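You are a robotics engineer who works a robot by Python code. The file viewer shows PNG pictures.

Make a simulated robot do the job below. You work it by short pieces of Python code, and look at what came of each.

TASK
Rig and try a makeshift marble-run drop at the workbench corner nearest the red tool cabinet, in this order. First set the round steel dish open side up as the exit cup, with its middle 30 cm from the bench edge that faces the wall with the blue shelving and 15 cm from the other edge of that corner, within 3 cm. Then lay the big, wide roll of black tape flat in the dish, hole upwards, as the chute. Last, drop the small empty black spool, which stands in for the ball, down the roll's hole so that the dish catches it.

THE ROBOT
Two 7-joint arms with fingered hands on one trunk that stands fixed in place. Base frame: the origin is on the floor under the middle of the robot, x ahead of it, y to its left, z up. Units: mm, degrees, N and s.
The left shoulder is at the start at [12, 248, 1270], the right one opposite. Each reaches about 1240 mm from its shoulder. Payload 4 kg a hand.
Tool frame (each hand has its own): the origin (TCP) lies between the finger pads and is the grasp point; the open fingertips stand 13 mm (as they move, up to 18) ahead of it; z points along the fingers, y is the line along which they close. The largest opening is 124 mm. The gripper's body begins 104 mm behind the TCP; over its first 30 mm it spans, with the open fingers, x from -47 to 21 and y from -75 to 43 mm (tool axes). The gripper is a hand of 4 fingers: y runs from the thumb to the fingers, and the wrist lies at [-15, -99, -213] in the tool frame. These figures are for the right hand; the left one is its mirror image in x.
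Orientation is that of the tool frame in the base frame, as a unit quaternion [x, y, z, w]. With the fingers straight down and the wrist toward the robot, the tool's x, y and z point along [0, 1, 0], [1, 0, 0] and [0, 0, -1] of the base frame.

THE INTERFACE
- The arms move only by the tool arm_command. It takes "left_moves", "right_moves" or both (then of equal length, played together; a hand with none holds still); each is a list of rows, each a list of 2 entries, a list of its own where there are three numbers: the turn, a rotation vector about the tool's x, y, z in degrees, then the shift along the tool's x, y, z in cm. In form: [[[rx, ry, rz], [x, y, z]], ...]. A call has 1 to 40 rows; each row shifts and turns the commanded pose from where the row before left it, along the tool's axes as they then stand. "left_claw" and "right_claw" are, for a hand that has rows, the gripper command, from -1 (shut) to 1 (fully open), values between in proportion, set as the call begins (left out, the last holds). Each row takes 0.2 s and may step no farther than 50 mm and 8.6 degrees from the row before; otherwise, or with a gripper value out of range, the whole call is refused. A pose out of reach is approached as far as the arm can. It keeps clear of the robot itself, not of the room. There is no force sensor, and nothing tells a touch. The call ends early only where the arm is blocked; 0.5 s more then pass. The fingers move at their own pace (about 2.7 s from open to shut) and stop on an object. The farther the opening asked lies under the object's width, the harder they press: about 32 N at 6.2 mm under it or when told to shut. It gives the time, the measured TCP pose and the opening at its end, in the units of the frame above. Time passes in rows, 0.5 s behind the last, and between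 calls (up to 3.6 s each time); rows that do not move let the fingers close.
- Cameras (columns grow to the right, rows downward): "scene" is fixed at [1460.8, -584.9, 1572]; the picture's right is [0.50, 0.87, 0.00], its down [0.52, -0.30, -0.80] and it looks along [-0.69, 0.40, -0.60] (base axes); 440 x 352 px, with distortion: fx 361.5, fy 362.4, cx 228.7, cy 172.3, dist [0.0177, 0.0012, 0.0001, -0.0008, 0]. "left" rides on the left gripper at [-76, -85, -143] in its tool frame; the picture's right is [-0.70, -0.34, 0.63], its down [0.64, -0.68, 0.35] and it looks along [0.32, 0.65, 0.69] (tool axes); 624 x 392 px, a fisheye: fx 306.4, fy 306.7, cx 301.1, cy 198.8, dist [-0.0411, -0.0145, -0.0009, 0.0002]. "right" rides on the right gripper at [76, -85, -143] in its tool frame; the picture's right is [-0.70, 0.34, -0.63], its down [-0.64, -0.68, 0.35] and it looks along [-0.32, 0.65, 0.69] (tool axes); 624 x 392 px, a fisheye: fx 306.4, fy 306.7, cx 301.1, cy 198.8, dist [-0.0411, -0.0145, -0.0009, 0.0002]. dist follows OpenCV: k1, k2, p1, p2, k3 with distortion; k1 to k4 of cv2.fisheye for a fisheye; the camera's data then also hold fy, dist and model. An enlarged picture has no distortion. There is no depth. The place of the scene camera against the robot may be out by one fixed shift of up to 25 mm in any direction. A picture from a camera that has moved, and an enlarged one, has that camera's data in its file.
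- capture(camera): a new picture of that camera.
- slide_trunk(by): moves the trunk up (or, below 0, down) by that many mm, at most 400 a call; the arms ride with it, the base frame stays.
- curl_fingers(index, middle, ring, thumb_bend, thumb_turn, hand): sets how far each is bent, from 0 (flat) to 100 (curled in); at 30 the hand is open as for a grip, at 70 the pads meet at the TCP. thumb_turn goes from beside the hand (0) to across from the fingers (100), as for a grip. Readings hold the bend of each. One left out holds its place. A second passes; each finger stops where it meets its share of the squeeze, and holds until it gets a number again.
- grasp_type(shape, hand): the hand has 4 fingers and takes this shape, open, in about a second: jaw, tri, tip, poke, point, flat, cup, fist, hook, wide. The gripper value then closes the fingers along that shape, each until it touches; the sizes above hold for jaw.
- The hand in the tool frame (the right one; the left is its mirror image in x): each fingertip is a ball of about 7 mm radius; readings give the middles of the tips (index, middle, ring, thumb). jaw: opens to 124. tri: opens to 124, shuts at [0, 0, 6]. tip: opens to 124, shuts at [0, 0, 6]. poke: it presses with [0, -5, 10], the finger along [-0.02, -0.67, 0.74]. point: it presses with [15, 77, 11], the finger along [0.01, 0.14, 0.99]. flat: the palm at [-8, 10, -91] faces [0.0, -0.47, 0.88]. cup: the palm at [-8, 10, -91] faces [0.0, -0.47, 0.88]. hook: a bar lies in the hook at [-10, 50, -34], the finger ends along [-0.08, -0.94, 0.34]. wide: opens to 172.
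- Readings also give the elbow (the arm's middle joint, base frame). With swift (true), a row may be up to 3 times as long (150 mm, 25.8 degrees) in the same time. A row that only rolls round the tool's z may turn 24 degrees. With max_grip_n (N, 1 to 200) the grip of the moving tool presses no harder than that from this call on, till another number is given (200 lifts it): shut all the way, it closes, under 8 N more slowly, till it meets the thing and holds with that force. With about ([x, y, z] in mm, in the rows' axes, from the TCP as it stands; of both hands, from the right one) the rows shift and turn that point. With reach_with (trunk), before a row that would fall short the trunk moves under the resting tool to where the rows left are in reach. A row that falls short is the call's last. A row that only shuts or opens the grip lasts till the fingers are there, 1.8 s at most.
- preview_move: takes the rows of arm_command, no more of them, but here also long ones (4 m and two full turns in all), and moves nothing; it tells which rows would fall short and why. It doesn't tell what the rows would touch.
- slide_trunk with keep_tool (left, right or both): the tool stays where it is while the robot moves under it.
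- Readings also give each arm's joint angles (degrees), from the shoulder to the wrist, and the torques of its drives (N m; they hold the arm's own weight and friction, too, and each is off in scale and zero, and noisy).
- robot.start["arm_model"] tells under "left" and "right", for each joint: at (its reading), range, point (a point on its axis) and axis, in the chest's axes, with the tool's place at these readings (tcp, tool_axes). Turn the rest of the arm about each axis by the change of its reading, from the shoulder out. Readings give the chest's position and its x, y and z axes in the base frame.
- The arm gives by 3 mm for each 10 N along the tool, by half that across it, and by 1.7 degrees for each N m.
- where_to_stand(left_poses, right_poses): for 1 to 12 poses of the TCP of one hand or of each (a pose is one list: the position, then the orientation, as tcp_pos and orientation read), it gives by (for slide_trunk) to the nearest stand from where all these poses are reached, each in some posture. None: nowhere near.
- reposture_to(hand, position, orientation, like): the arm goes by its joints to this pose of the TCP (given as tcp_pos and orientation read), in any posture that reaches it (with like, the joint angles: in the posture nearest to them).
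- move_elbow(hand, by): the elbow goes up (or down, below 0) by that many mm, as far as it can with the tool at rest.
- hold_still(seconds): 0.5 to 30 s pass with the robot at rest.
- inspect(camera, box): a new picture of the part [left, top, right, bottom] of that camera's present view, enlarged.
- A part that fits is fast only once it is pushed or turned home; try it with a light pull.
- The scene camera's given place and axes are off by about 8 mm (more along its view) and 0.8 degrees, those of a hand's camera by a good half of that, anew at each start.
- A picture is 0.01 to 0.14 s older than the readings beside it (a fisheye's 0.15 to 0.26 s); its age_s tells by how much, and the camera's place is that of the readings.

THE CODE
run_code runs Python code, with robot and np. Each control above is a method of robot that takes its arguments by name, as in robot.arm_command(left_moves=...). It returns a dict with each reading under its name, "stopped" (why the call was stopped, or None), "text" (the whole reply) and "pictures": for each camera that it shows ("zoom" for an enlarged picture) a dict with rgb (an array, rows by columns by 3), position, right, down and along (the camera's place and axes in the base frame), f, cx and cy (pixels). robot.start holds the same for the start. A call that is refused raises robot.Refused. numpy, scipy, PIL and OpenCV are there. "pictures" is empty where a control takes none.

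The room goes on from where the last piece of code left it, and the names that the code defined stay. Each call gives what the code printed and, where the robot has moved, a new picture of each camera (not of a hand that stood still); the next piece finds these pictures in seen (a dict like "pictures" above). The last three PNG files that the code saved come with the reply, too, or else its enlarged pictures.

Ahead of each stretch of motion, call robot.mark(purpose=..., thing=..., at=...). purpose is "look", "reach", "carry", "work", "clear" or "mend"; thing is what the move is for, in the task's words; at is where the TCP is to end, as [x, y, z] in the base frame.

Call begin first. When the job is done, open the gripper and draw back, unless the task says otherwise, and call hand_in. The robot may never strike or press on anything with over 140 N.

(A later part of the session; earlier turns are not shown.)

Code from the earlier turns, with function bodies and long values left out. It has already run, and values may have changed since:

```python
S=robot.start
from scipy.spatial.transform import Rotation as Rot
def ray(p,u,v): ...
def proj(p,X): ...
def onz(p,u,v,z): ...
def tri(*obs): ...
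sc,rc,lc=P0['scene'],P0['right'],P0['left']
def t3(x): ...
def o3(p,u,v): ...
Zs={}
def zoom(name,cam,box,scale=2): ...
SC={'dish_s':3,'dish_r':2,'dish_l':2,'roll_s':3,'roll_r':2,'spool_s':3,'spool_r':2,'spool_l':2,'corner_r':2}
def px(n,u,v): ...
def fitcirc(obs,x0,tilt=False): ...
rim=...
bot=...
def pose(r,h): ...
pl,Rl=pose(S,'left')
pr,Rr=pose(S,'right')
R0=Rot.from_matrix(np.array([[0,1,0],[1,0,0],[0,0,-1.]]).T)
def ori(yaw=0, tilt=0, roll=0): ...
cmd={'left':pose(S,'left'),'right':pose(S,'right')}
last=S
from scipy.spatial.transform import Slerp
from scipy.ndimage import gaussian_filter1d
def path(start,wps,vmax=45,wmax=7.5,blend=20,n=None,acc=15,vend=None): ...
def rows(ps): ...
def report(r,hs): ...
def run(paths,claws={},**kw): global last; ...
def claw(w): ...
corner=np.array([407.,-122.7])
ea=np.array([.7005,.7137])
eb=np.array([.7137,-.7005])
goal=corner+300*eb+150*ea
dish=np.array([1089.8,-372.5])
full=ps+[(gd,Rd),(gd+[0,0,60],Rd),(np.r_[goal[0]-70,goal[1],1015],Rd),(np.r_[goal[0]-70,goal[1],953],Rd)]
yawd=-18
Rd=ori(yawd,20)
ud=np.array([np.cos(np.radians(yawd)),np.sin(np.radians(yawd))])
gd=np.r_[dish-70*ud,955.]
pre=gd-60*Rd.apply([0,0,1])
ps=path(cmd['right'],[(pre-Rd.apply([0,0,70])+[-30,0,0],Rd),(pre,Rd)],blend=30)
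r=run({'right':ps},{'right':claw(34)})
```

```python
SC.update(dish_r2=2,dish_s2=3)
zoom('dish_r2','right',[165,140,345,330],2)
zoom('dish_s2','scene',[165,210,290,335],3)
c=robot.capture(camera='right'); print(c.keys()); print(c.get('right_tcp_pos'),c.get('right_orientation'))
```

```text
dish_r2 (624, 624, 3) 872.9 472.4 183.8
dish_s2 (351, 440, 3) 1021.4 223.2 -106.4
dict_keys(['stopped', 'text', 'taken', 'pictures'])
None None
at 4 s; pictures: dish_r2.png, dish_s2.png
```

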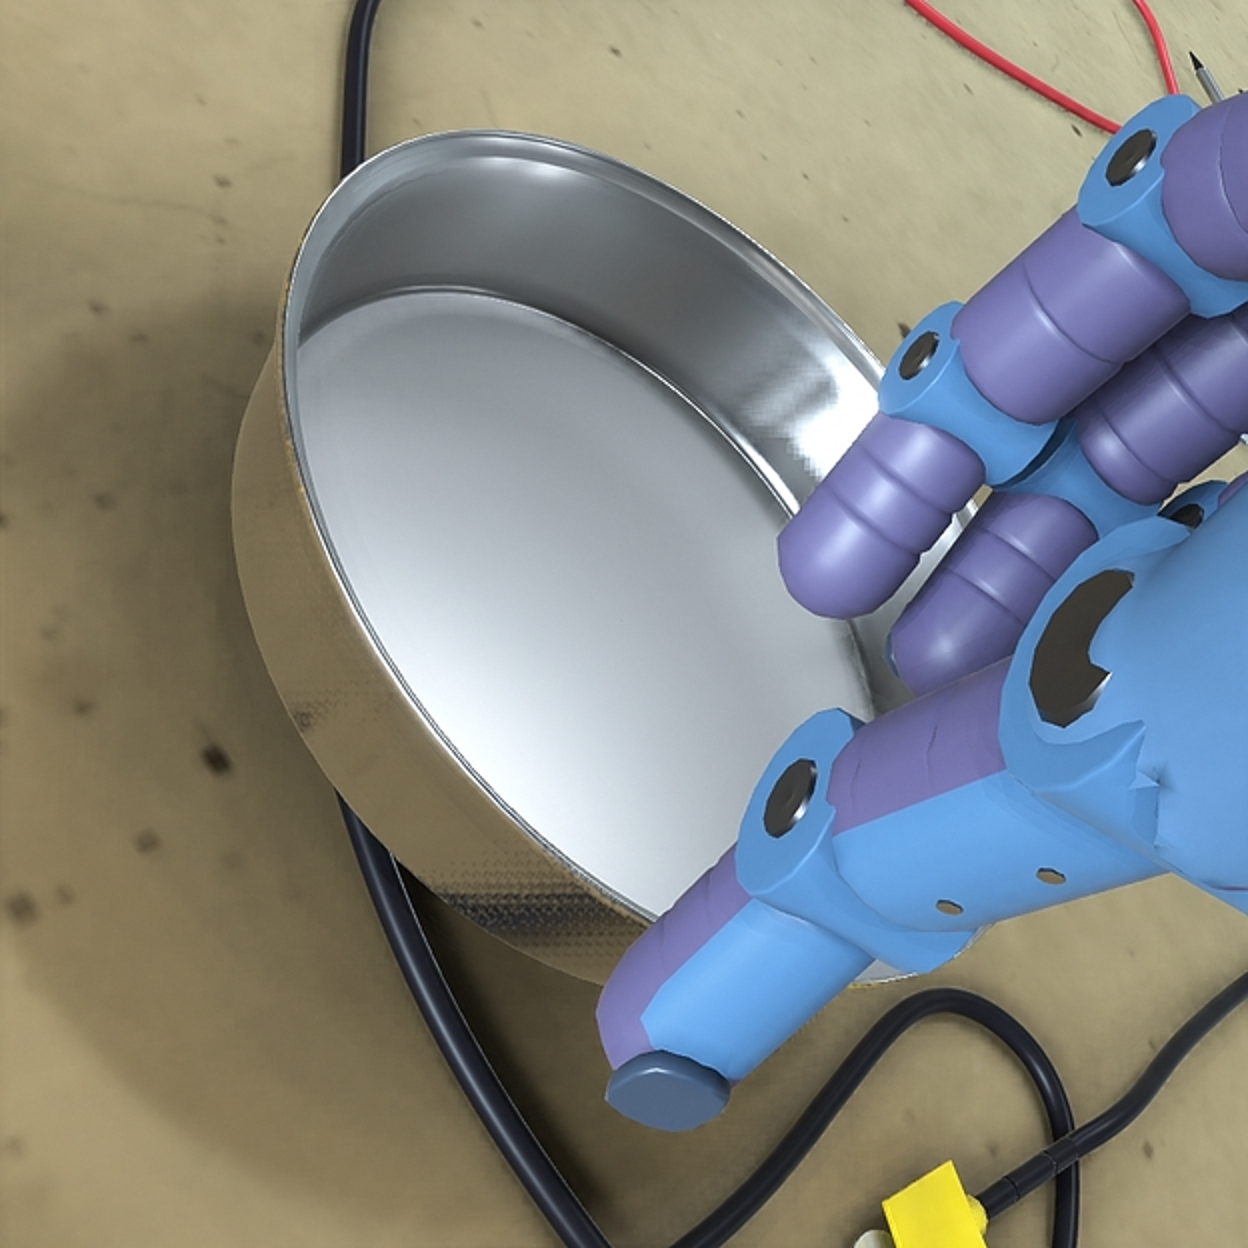

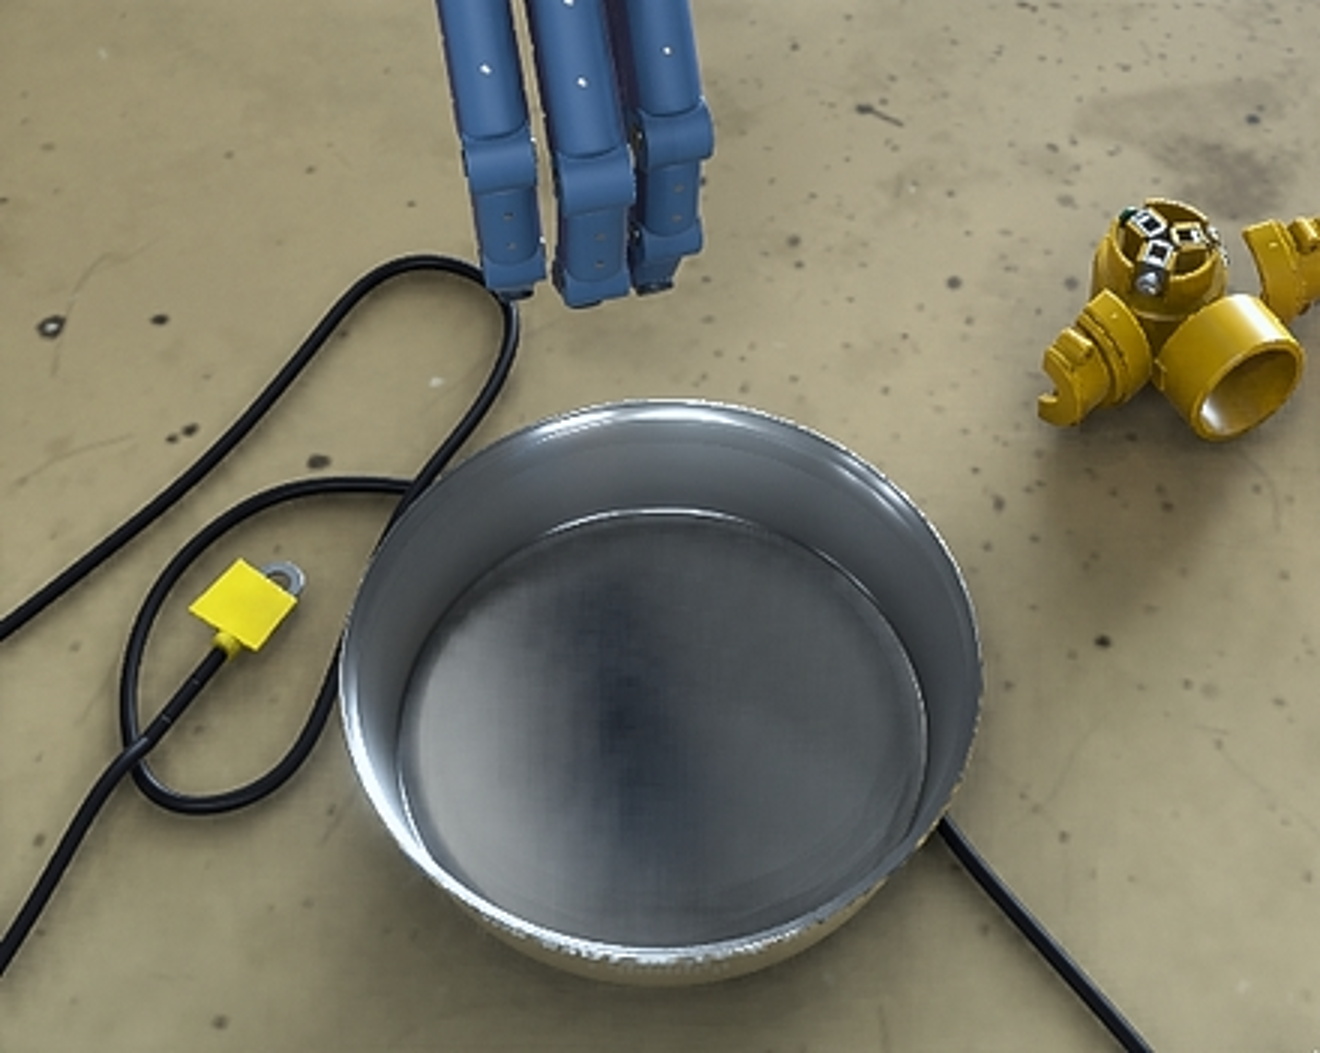

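```python
print(Zs['dish_r2']['position'], pose(r,'right')[1].inv().apply(Zs['dish_r2']['position']-pose(r,'right')[0]))
rim['dish_r2']=[(470,130),(360,165),(300,250),(279,350),(300,490),(350,608),(420,718),(520,828),(640,918),(880,984),(600,152),(720,215),(820,300),(880,368)]
print(fitcirc({k:rim[k] for k in ['dish_s','dish_r2']},[1080,-370,965,75],True))
print(fitcirc({k:rim[k] for k in ['dish_s','dish_r','dish_r2']},[1080,-370,965,75],True))
print(fitcirc({k:rim[k] for k in ['dish_r','dish_r2']},[1080,-370,965,75],True))
print(fitcirc(rim,[1080,-370,965,75],True))
bot['dish_r2']=[(300,335),(350,300),(440,290),(560,318),(680,395),(790,505),(860,660)]
print(fitcirc({k:bot[k] for k in ['dish_s','dish_r2']},[1080,-370,935,65],True))
print(tri((Zs['dish_r2'],*px('dish_r2',216,760)),(Zs['dish_r'],*px('dish_r',271,654)),(Zs['dish_l'],*px('dish_l',474,761))))
p,R=pose(r,'right'); print(((proj(Zs['dish_r2'],p+R.apply(r['right_fingertips']))+.5)*2-.5).round())
```

```text
[ 904.1 -233.3 1120.5] [  74.40052052  -86.0078677  -141.86567322]
(array([ 1.087735e+03, -3.723540e+02,  9.634500e+02,  7.473500e+01,
       -9.000000e-03, -8.000000e-03]), np.float64(0.87))
(array([ 1.088588e+03, -3.725370e+02,  9.649790e+02,  7.484500e+01,
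       -1.000000e-02, -9.000000e-03]), np.float64(2.14))
(array([ 1.08248e+03, -3.71290e+02,  9.69341e+02,  7.49780e+01,
        4.00000e-03, -1.20000e-02]), np.float64(2.38))
(array([ 1.089002e+03, -3.719220e+02,  9.645010e+02,  7.441900e+01,
       -9.000000e-03, -1.500000e-02]), np.float64(2.31))
(array([ 1.088519e+03, -3.716960e+02,  9.353790e+02,  6.246700e+01,
        2.400000e-02,  1.700000e-02]), np.float64(0.63))
(array([1047.3, -320.2,  921.6]), [2.9, 1.3, 2.2])
[[ 853.  538.]
 [ 962.  634.]
 [1086.  696.]
 [ 712.  984.]]
at 4 s; pictures: none, as the robot has not moved
```

```python
dish=np.array([1088.2,-372.2])
def prof(n,uv,c,zs):
    o,d=ray(Zs[n],*px(n,*uv)); return [round(float(np.linalg.norm((o+d*(z-o[2])/d[2])[:2]-c)),1) for z in zs]
for n,uv in [('dish_r2',(340,790)),('dish_r2',(450,905)),('dish_s',(630,960))]: print(n,prof(n,uv,dish,[922,926,930,934,938,942]))
cmd['right']=pose(r,'right')
gd=np.r_[dish-70*ud,954.]
r=run({'right':path(cmd['right'],[(gd,Rd)],vmax=20,acc=8)})
```

```text
dish_r2 [54.2, 57.7, 61.3, 64.8, 68.4, 71.9]
dish_r2 [56.1, 59.3, 62.6, 65.9, 69.2, 72.5]
dish_s [56.9, 59.2, 61.5, 63.8, 66.1, 68.4]
right tcp [1022.7 -350.6  952.5] err [ 1.1 -0.  -1.5] [-0.1  -0.18  0.15] grip 34.2 bend [59.0, 59.0, 59.0, 59.0, 100.0] 
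 tips [[8.6, 23.7, 5.0], [-9.0, 23.5, 5.0], [-24.6, 24.8, 0.3], [0.0, -25.3, 7.3]] 
 elbow [423.2, -522.4, 1092.8] q [64.7, 34.9, -60.4, 71.2, -160.8, 59.2, -121.4] 
 tq [54.06, 6.69, 13.36, 6.92, -0.75, -0.47, -0.03]
t 5.7 stopped None chest [-20.9, 0.2, 1266.1]
at 6 s; pictures: scene, right
```

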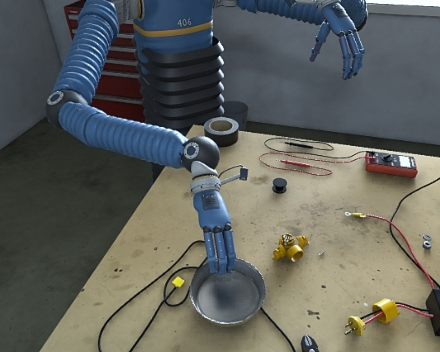

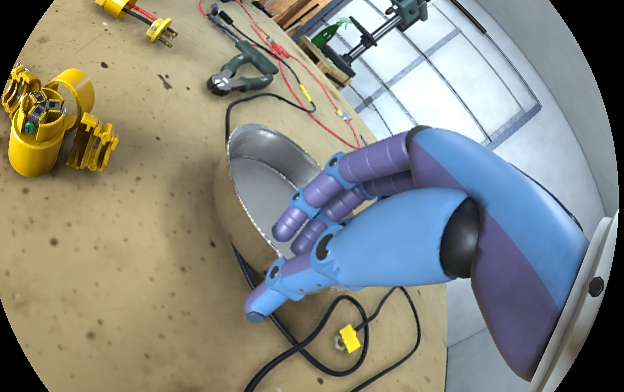

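```python
r=run({'right':[cmd['right']]*2},{'right':-1})
SC.update(a=2,b=3)
zoom('a','right',[185,110,365,320],2)
zoom('b','scene',[165,225,290,335],3)
```

```text
right tcp [1024.  -350.   954.3] err [2.4 0.6 0.3] [-0.4  -0.98  0.19] grip 2.1 bend [68.0, 69.0, 67.0, 71.0, 100.0] 
 tips [[6.8, 10.0, 4.8], [-10.6, 9.3, 5.2], [-25.8, 13.7, 0.4], [-0.4, -4.0, 6.6]] 
 elbow [420.9, -518.8, 1090.0] q [64.6, 35.0, -60.4, 71.5, -161.5, 58.9, -121.1] 
 tq [49.87, 7.5, 11.99, 6.2, 0.11, 0.18, -0.06]
t 7.6 stopped None chest [-21.3, 0.6, 1266.1]
a (624, 624, 3) 815.4 394.8 258.8
b (351, 440, 3) 1160.6 223.6 -168.6
at 8 s; pictures: scene, right, a.png, b.png
```

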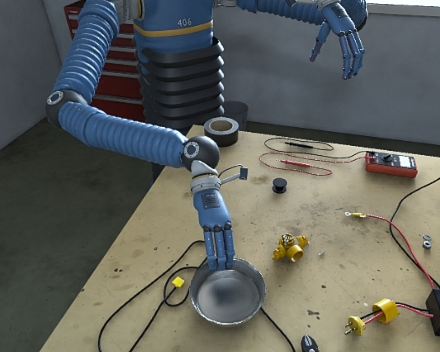

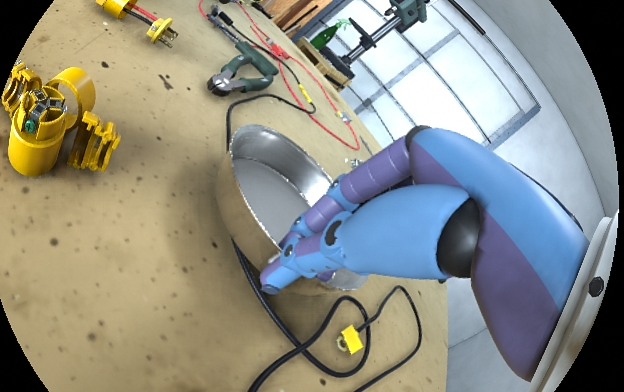

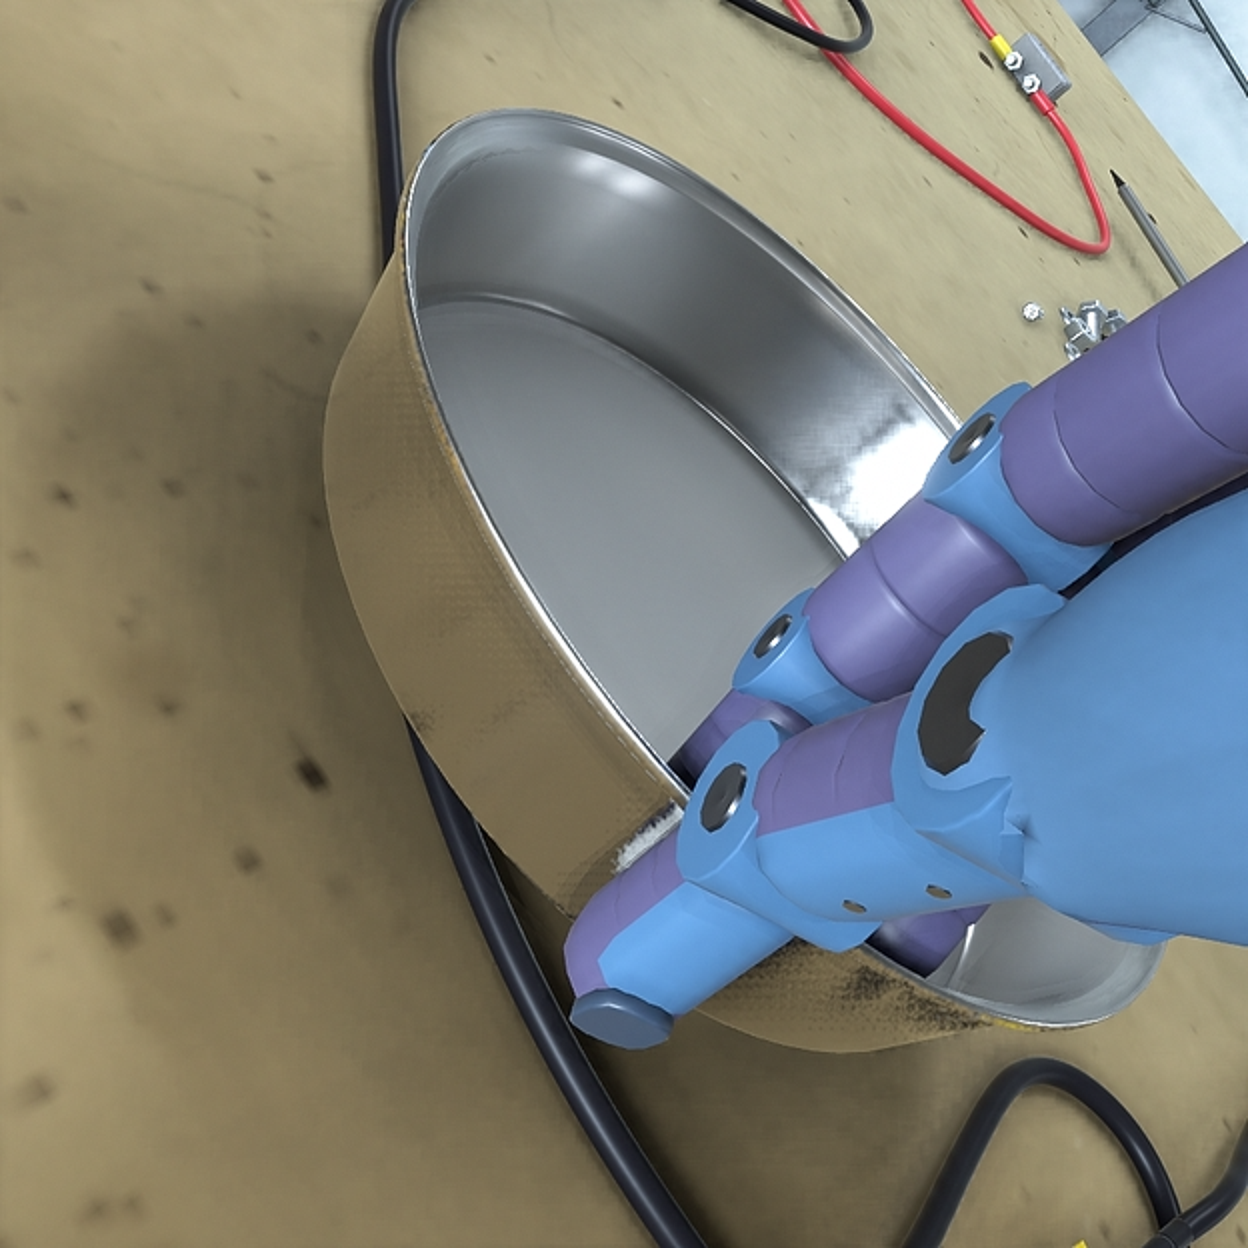

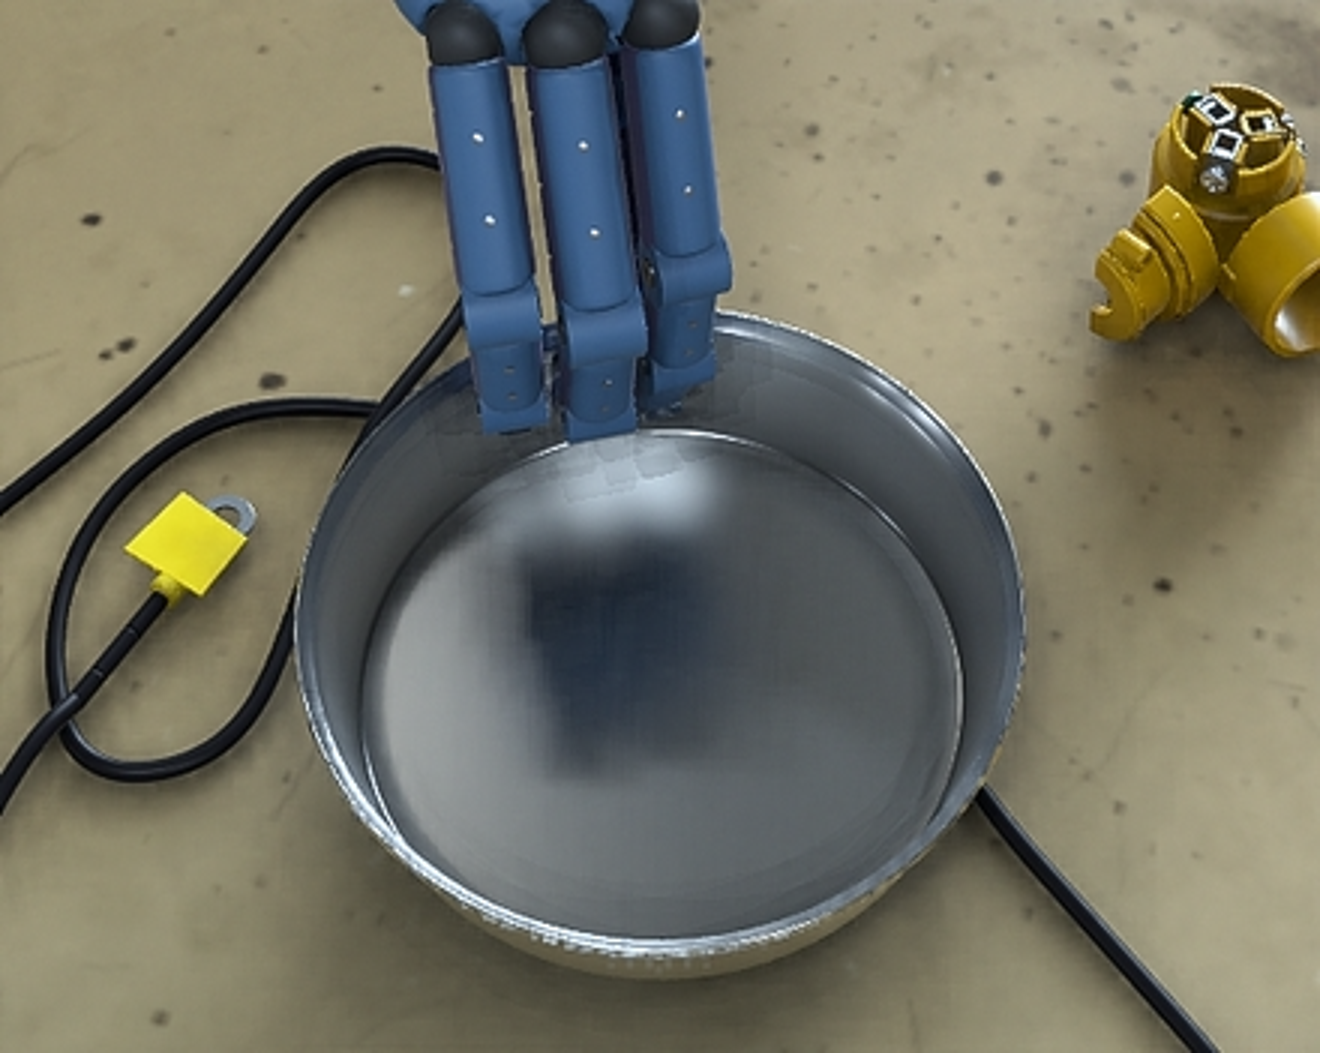

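```python
gp=np.r_[goal-71*ud,950.]
robot.mark(purpose='carry',thing='round steel dish',at=gp.round().tolist())
r=run({'right':path(cmd['right'],[(gd+[-4,1,55],Rd)],vmax=22,acc=8)})
zoom('a','right',[185,110,365,320],2)
zoom('b','scene',[165,205,290,325],3)
```

```text
right tcp [1017.  -350.2 1009. ] err [-0.6 -0.6  0. ] [ 0.32 -0.34 -0.03] grip 0.5 bend [70.0, 70.0, 68.0, 72.0, 100.0] 
 tips [[7.7, 7.2, 4.7], [-9.6, 5.9, 3.7], [-24.9, 11.0, -1.5], [-0.4, -4.0, 6.6]] 
 elbow [422.6, -527.3, 1114.6] q [67.5, 36.4, -59.9, 74.4, -157.8, 62.9, -122.8] 
 tq [58.08, 6.66, 15.77, 7.41, -1.25, -0.88, -0.1]
t 9.1 stopped None chest [-20.5, 0.1, 1266.0]
a (624, 624, 3) 815.4 394.8 258.8
b (351, 440, 3) 1062.9 223.4 -95.9
at 9 s; pictures: scene, right, a.png, b.png
```

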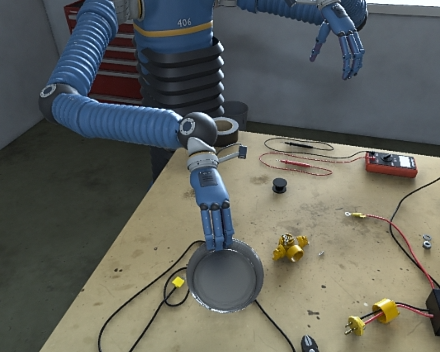

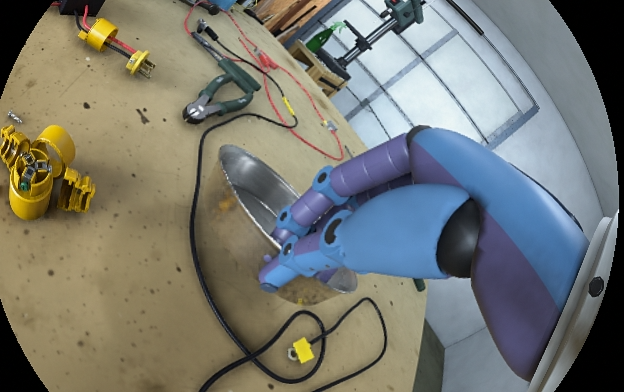

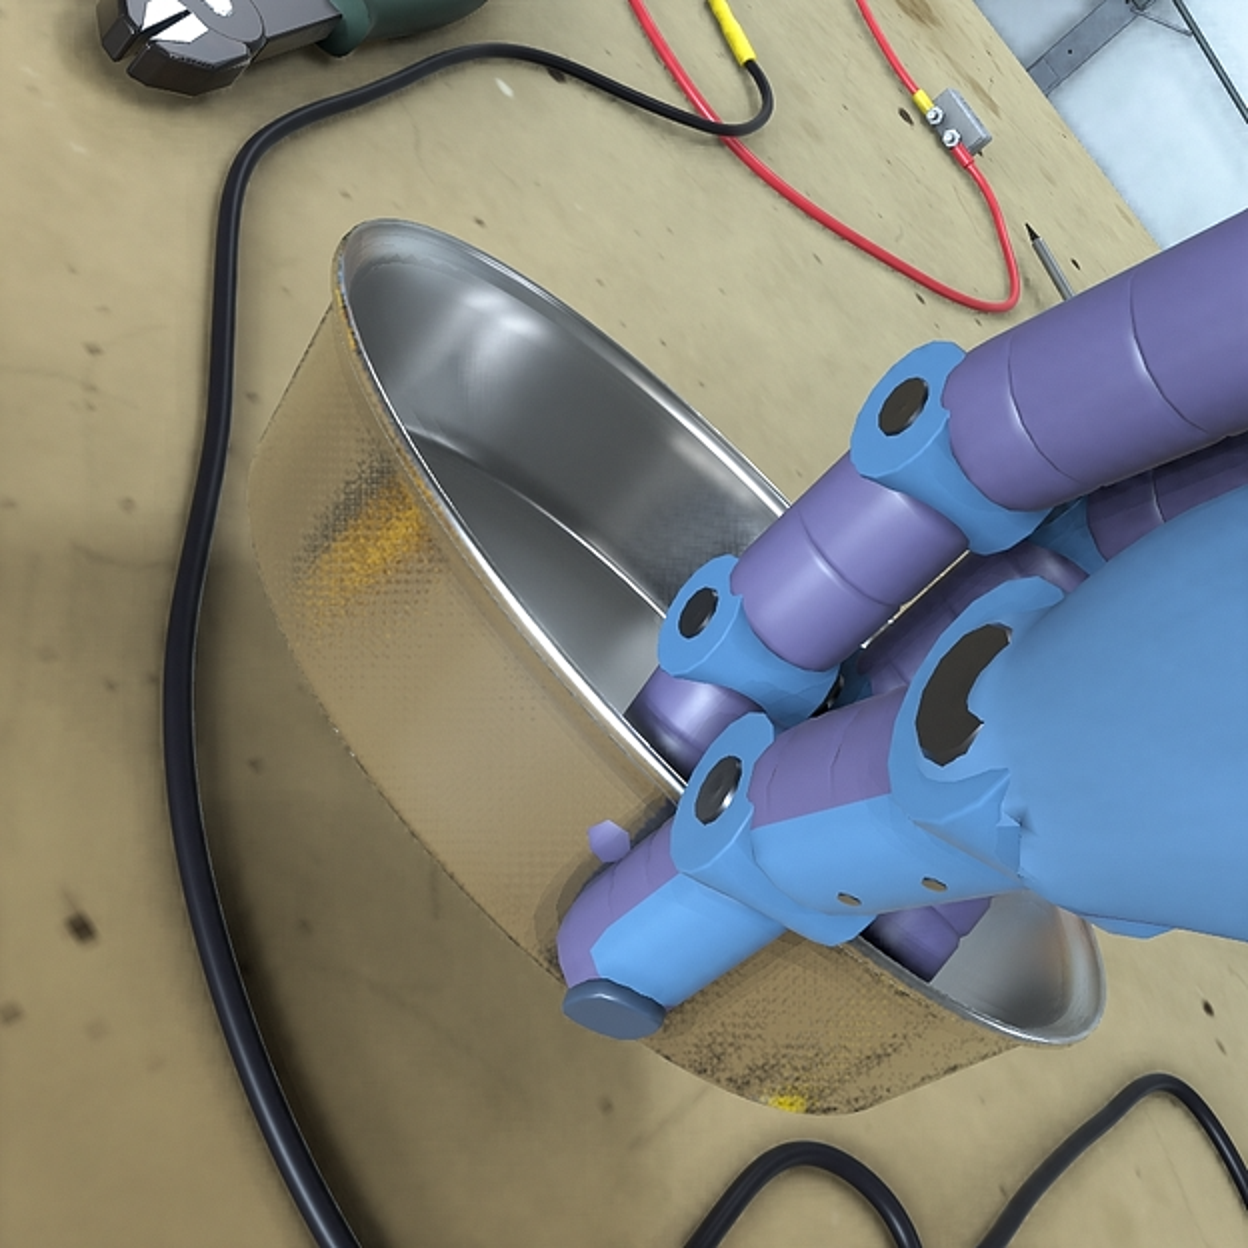

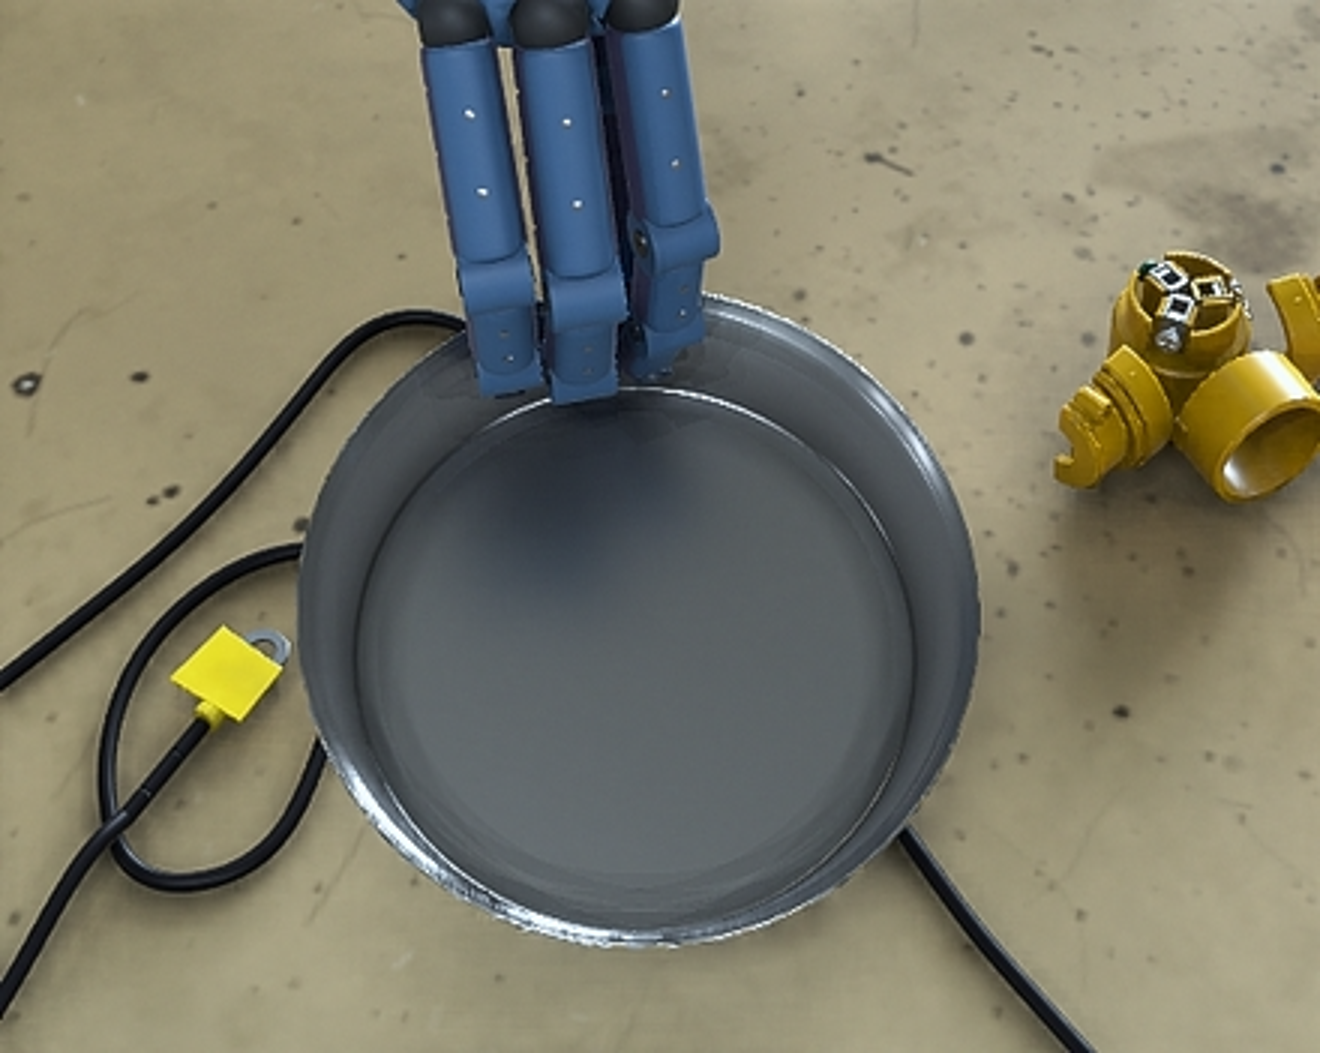

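```python
ob={'a':[(385,219),(340,250),(345,315),(400,425),(480,560),(580,690),(680,792),(950,998),(1060,1043),(1105,990),(1090,925),(470,246),(600,332),(700,418),(785,503)],
'b':[(710,293),(830,338),(930,440),(979,620),(940,780),(830,890),(640,946),(480,905),(360,800),(298,620),(335,465),(420,360)]}
x,e=fitcirc(ob,[1085,-372,1000,74.5],True); print(x.tolist(),e)
nd=np.array([x[4],x[5],1]);nd/=np.linalg.norm(nd); print(np.degrees(np.arccos(nd[2])),np.degrees(np.arctan2(nd[1],nd[0])))
p,R=pose(r,'right'); cT=R.inv().apply(x[:3]-p); nT=R.inv().apply(nd); print(cT,nT)
print('lowest',x[2]-36*nd[2]-60*np.hypot(*nd[:2]))
```

```text
[1078.846, -371.49, 1000.652, 74.712, 0.251, -0.099] 0.78
15.09987981523061 -21.52538240186464
[-1.16570956 58.48457656 30.43150252] [-0.00902065  0.57774571 -0.81616697]
lowest 950.264816609758
at 9 s; pictures: none, as the robot has not moved
```

```python
Rp=ori(0,29)
c=Rp.apply(cT); print(c,Rp.apply(nT))
gp=np.r_[goal-c[:2]-[2,0],949.]
ps=path(cmd['right'],[(cmd['right'][0]+[-60,15,8],ori(-15,24)),(gp+[25,-8,60],Rp),(gp+[0,0,28],Rp)],vmax=36,acc=9,blend=20)
pv=robot.preview_move(right_moves=rows(ps+[(gp,Rp)]))['text']; print(len(ps),pv)
if pv.startswith('every'):
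    robot.mark(purpose='carry',thing='round steel dish',at=gp.round().tolist())
    r=run({'right':ps})
    zoom('a','right',[185,110,365,320],2)
    zoom('b','scene',[150,120,275,220],3)
```

```text
[65.9052484  -1.16570956  1.73789354] [ 0.10962219 -0.00902065  0.99393239]
16 right hand would fall short: row 10, 11, 12, 13, 14, 16 (row 10: joint 5 at its end (1 is at the shoulder); short by 12.0 mm and 1.0 degrees; another posture of the arm reaches the last pose; with reach_with the robot looks for a place from which the rows are in reach)
right fingertips at the last pose, as now bent (base frame): [[666.0, -217.0, 945.0], [665.0, -235.0, 946.0], [667.0, -250.0, 952.0], [658.0, -225.0, 938.0]]
at 9 s; pictures: scene
```

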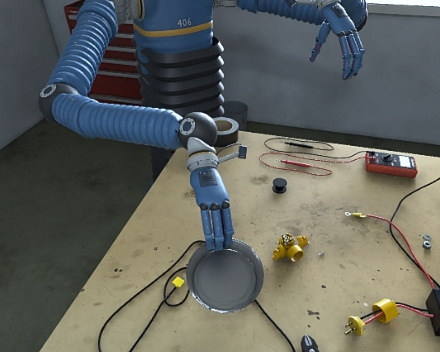

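```python
def dishplan(yaw,tilt):
    Rp=ori(yaw,tilt); c=Rp.apply(cT); u=c[:2]/np.linalg.norm(c[:2])
    gp=np.r_[goal-c[:2]-2*u,949.]
    ps=path(cmd['right'],[(cmd['right'][0]+[-60,12,8],ori(-18+(yaw+18)*.17,20+(tilt-20)*.17)),(gp+[25,-8,60],Rp),(gp+[0,0,28],Rp)],vmax=36,acc=9,blend=20)
    return Rp,gp,ps
for yaw in [-18,0,15,30]:
    for tilt in [20,24,28]:
        Rp,gp_,ps=dishplan(yaw,tilt)
        print(yaw,tilt,len(ps),robot.preview_move(right_moves=rows(ps+[(gp_,Rp)]))['text'].split('\n')[0][:150])
```

```text
-18 20 16 every row is in reach
-18 24 16 every row is in reach
-18 28 16 every row is in reach
0 20 16 every row is in reach
0 24 16 right hand would fall short: row 14, 16 (row 14: joint 5 at its end (1 is at the shoulder); short by 7.0 mm and 1.0 degrees; another posture of the ar
0 28 16 right hand would fall short: row 11, 12, 13, 14, 16 (row 11: joint 5 at its end (1 is at the shoulder); short by 12.0 mm and 1.0 degrees; another post
15 20 16 every row is in reach
15 24 16 every row is in reach
15 28 16 every row is in reach
30 20 15 every row is in reach
30 24 15 every row is in reach
30 28 15 every row is in reach
at 9 s; pictures: scene
```

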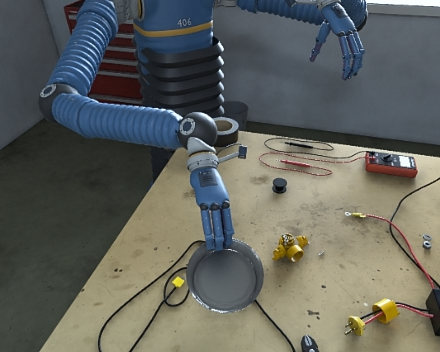

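```python
Rp,gp,ps=dishplan(20,28)
roll=np.array([536.1,-79.0])
Rr_=ori(25,3); gr=np.r_[roll-Rr_.apply([-6,47.7,0])[:2],963.]
chain=ps+[(gp,Rp)]+path((gp,Rp),[(gp+[-25,-9,60],Rp),(gr+[0,0,60],Rr_),(gr,Rr_)])[1:]
pv=robot.preview_move(right_moves=rows(chain))['text']; print(len(chain),pv)
if pv.startswith('every'):
    robot.mark(purpose='carry',thing='round steel dish',at=gp.round().tolist())
    r=run({'right':ps})
    zoom('a','right',[185,110,365,320],2)
    zoom('b','scene',[150,120,275,220],3)
```

```text
28 every row is in reach
right fingertips at the last pose, as now bent (base frame): [[493.0, -84.0, 954.0], [499.0, -101.0, 955.0], [510.0, -113.0, 961.0], [486.0, -96.0, 952.0]]
right tcp [ 662.1 -248.8  973.4] err [ 0.2 -0.9 -3.6] [-0.07 -0.44  0.11] grip 0.2 bend [70.0, 70.0, 68.0, 71.0, 100.0] 
 tips [[5.8, 7.8, 5.2], [-9.6, 5.9, 3.7], [-25.7, 11.5, -0.3], [0.1, -4.1, 5.8]] 
 elbow [195.2, -708.4, 1116.4] q [46.2, 66.1, -59.1, 128.4, -161.1, 44.8, -121.1] 
 tq [32.23, 17.4, 15.82, 6.85, -1.0, -0.67, -0.15]
t 13.1 stopped None chest [-22.4, -1.8, 1266.3]
a (624, 624, 3) 815.4 394.8 258.8
b (351, 440, 3) 1271.7 276.7 183.4
at 13 s; pictures: scene, right, a.png, b.png
```

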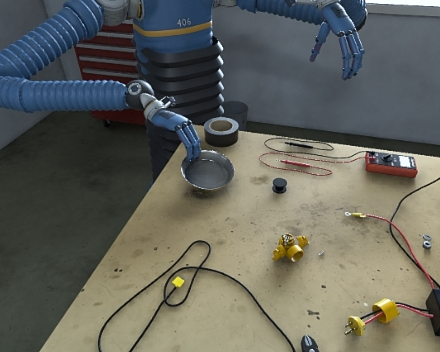

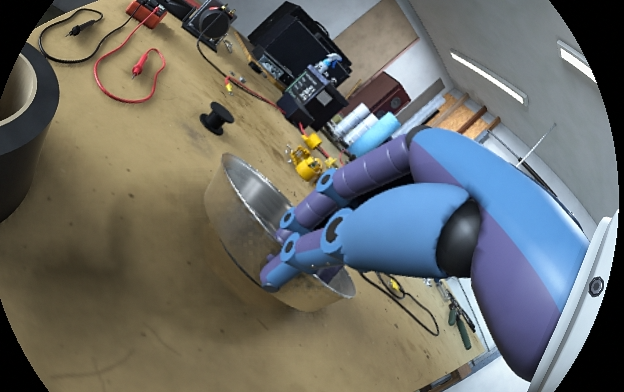

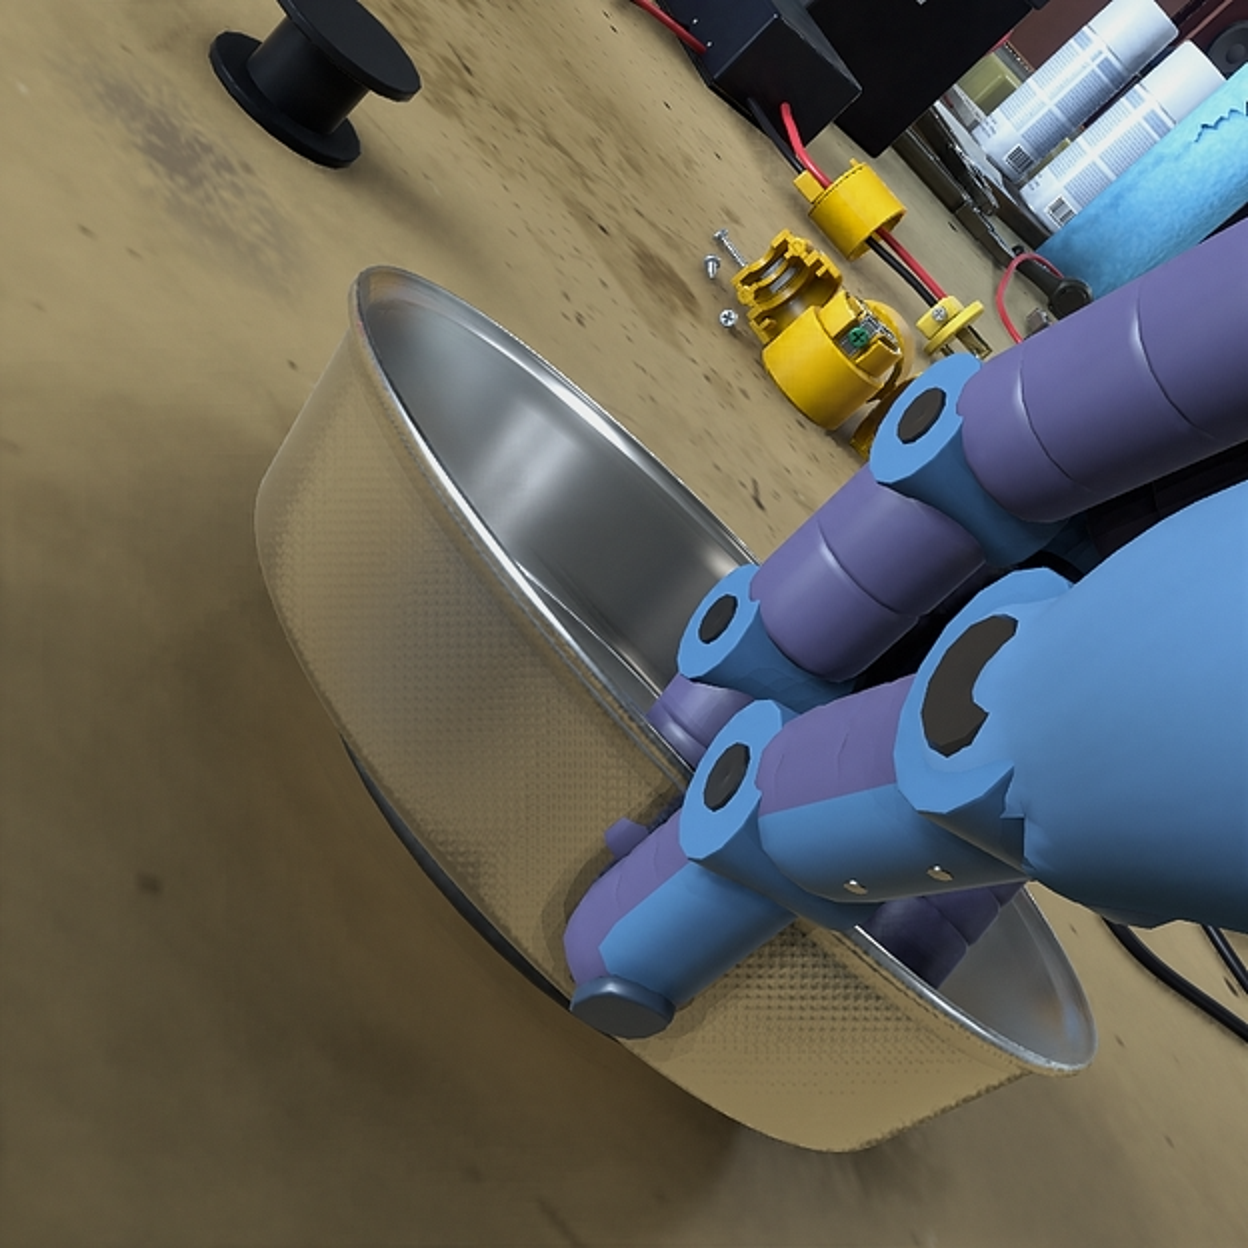

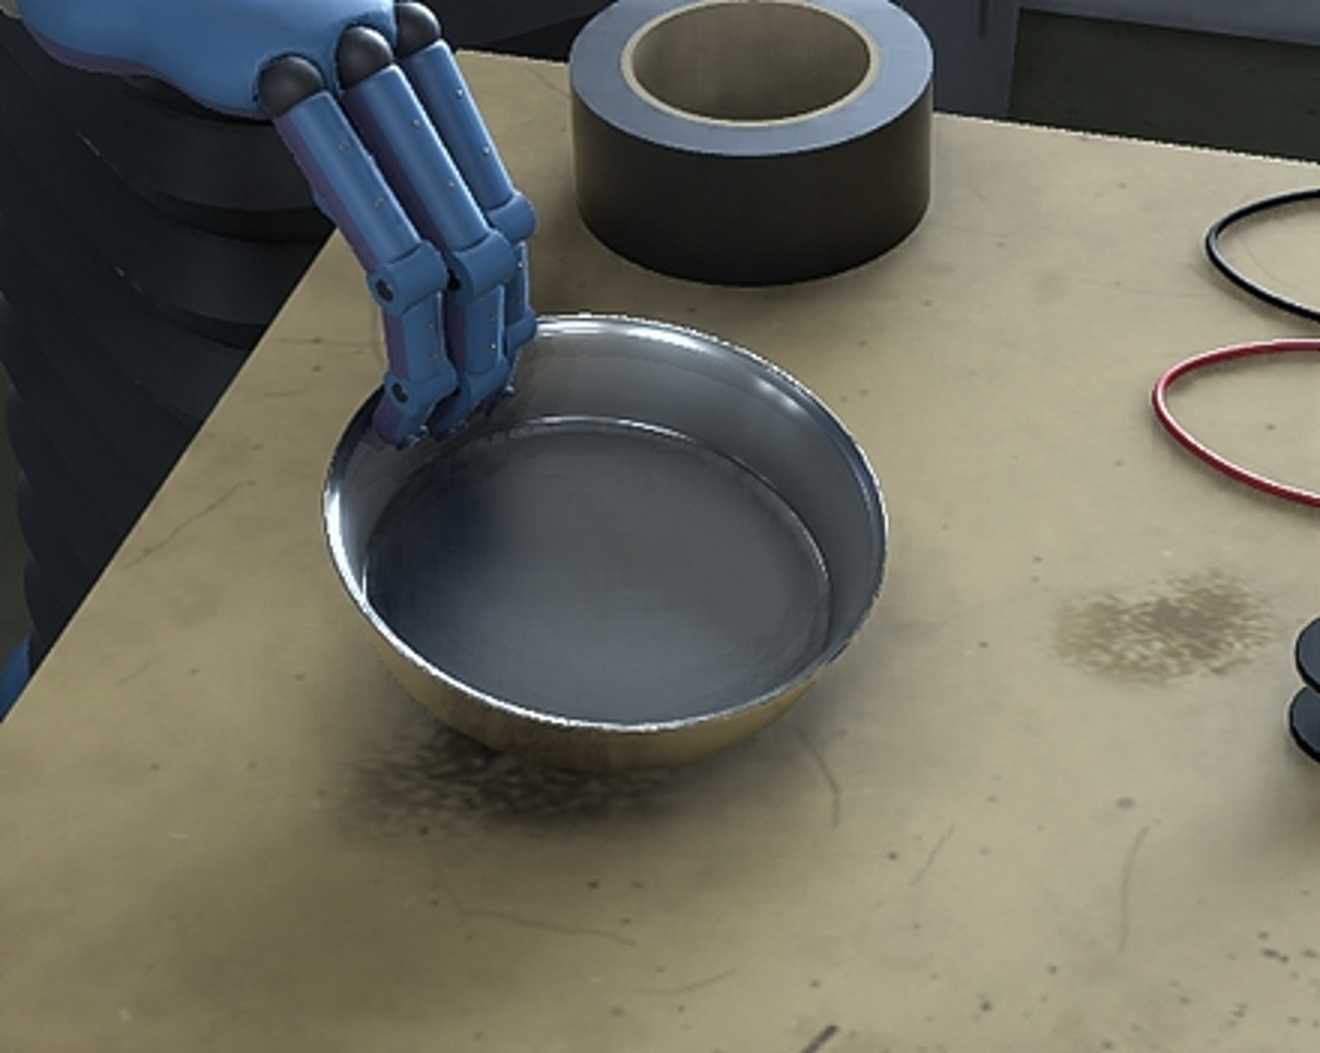

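```python
ob={'a':[(378,265),(350,300),(380,380),(440,483),(520,590),(600,688),(680,772),(900,972),(1000,1055),(1062,1075),(1096,1045),(1075,970),(1035,895),(450,293),(550,366),(650,455),(750,553)],
'b':[(600,314),(720,339),(820,405),(875,490),(887,540),(850,640),(760,704),(620,730),(480,700),(380,627),(322,510),(350,425)]}
x,e=fitcirc(ob,[725,-226,975,74.5],True); print(x.tolist(),e)
nd=np.array([x[4],x[5],1]);nd/=np.linalg.norm(nd); print(np.degrees(np.arccos(nd[2])),np.degrees(np.arctan2(nd[1],nd[0])))
p,R=pose(r,'right'); cT=R.inv().apply(x[:3]-p); nT=R.inv().apply(nd); print(cT,nT,cT@nT)
print('lowest',x[2]-36*nd[2]-60*np.hypot(*nd[:2]))
EA=np.array([onz(Zs['roll_s'],*px('roll_s',154,360),921),onz(Zs['b'],*px('b',1318,162),921),onz(*o3(sc,1320,471),921)])[:,:2]
EB=np.array([onz(Zs['roll_s'],*px('roll_s',154,360),921),onz(Zs['b'],*px('b',2,720),921),onz(*o3(sc,118,1055),921)])[:,:2]
def dline(E,q):
    m=E.mean(0); d=np.linalg.svd(E-m)[2][0]; return abs(d[0]*(q-m)[1]-d[1]*(q-m)[0])
print(EA,EB,dline(EA,goal),dline(EB,goal))
```

```text
[726.547, -231.047, 969.215, 76.263, 0.203, 0.047] 1.88
11.770294875544101 13.035836770066286
[-5.46770405 56.60790525 35.38005538] [-0.02880889  0.64355939 -0.76485382] 9.527497172140002
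lowest 921.7326502649393
[[ 408.64743849 -122.67512281]
 [ 614.85132809   88.30076664]
 [ 979.35534123  460.43999371]] [[ 408.64743849 -122.67512281]
 [ 671.05939904 -383.54507864]
 [1006.07604131 -714.57406699]] 299.14009460836996 150.44790230427688
at 13 s; pictures: none, as the robot has not moved
```

```python
tg=cmd['right'][0]+[-1,3,-24.5]
r=run({'right':path(cmd['right'],[(tg,ori(20,26))],vmax=8,acc=5)})
zoom('a','right',[185,110,365,320],2)
zoom('b','scene',[150,120,275,220],3)
```

```text
right tcp [ 659.6 -244.9  951.9] err [-1.3 -0.  -0.6] [ 0.11 -1.06 -0.12] grip 0.2 bend [70.0, 70.0, 69.0, 72.0, 100.0] 
 tips [[5.6, 6.5, 5.1], [-9.6, 5.9, 3.7], [-26.1, 10.8, -1.1], [-1.5, -4.3, 6.7]] 
 elbow [199.5, -704.9, 1104.9] q [45.1, 65.0, -59.9, 127.6, -162.0, 45.3, -121.2] 
 tq [28.41, 17.41, 13.15, 5.86, -0.51, -0.45, -0.05]
t 14.4 stopped None chest [-22.4, -1.3, 1268.0]
a (624, 624, 3) 815.4 394.8 258.8
b (351, 440, 3) 1271.7 276.7 183.4
at 14 s; pictures: scene, right, a.png, b.png
```

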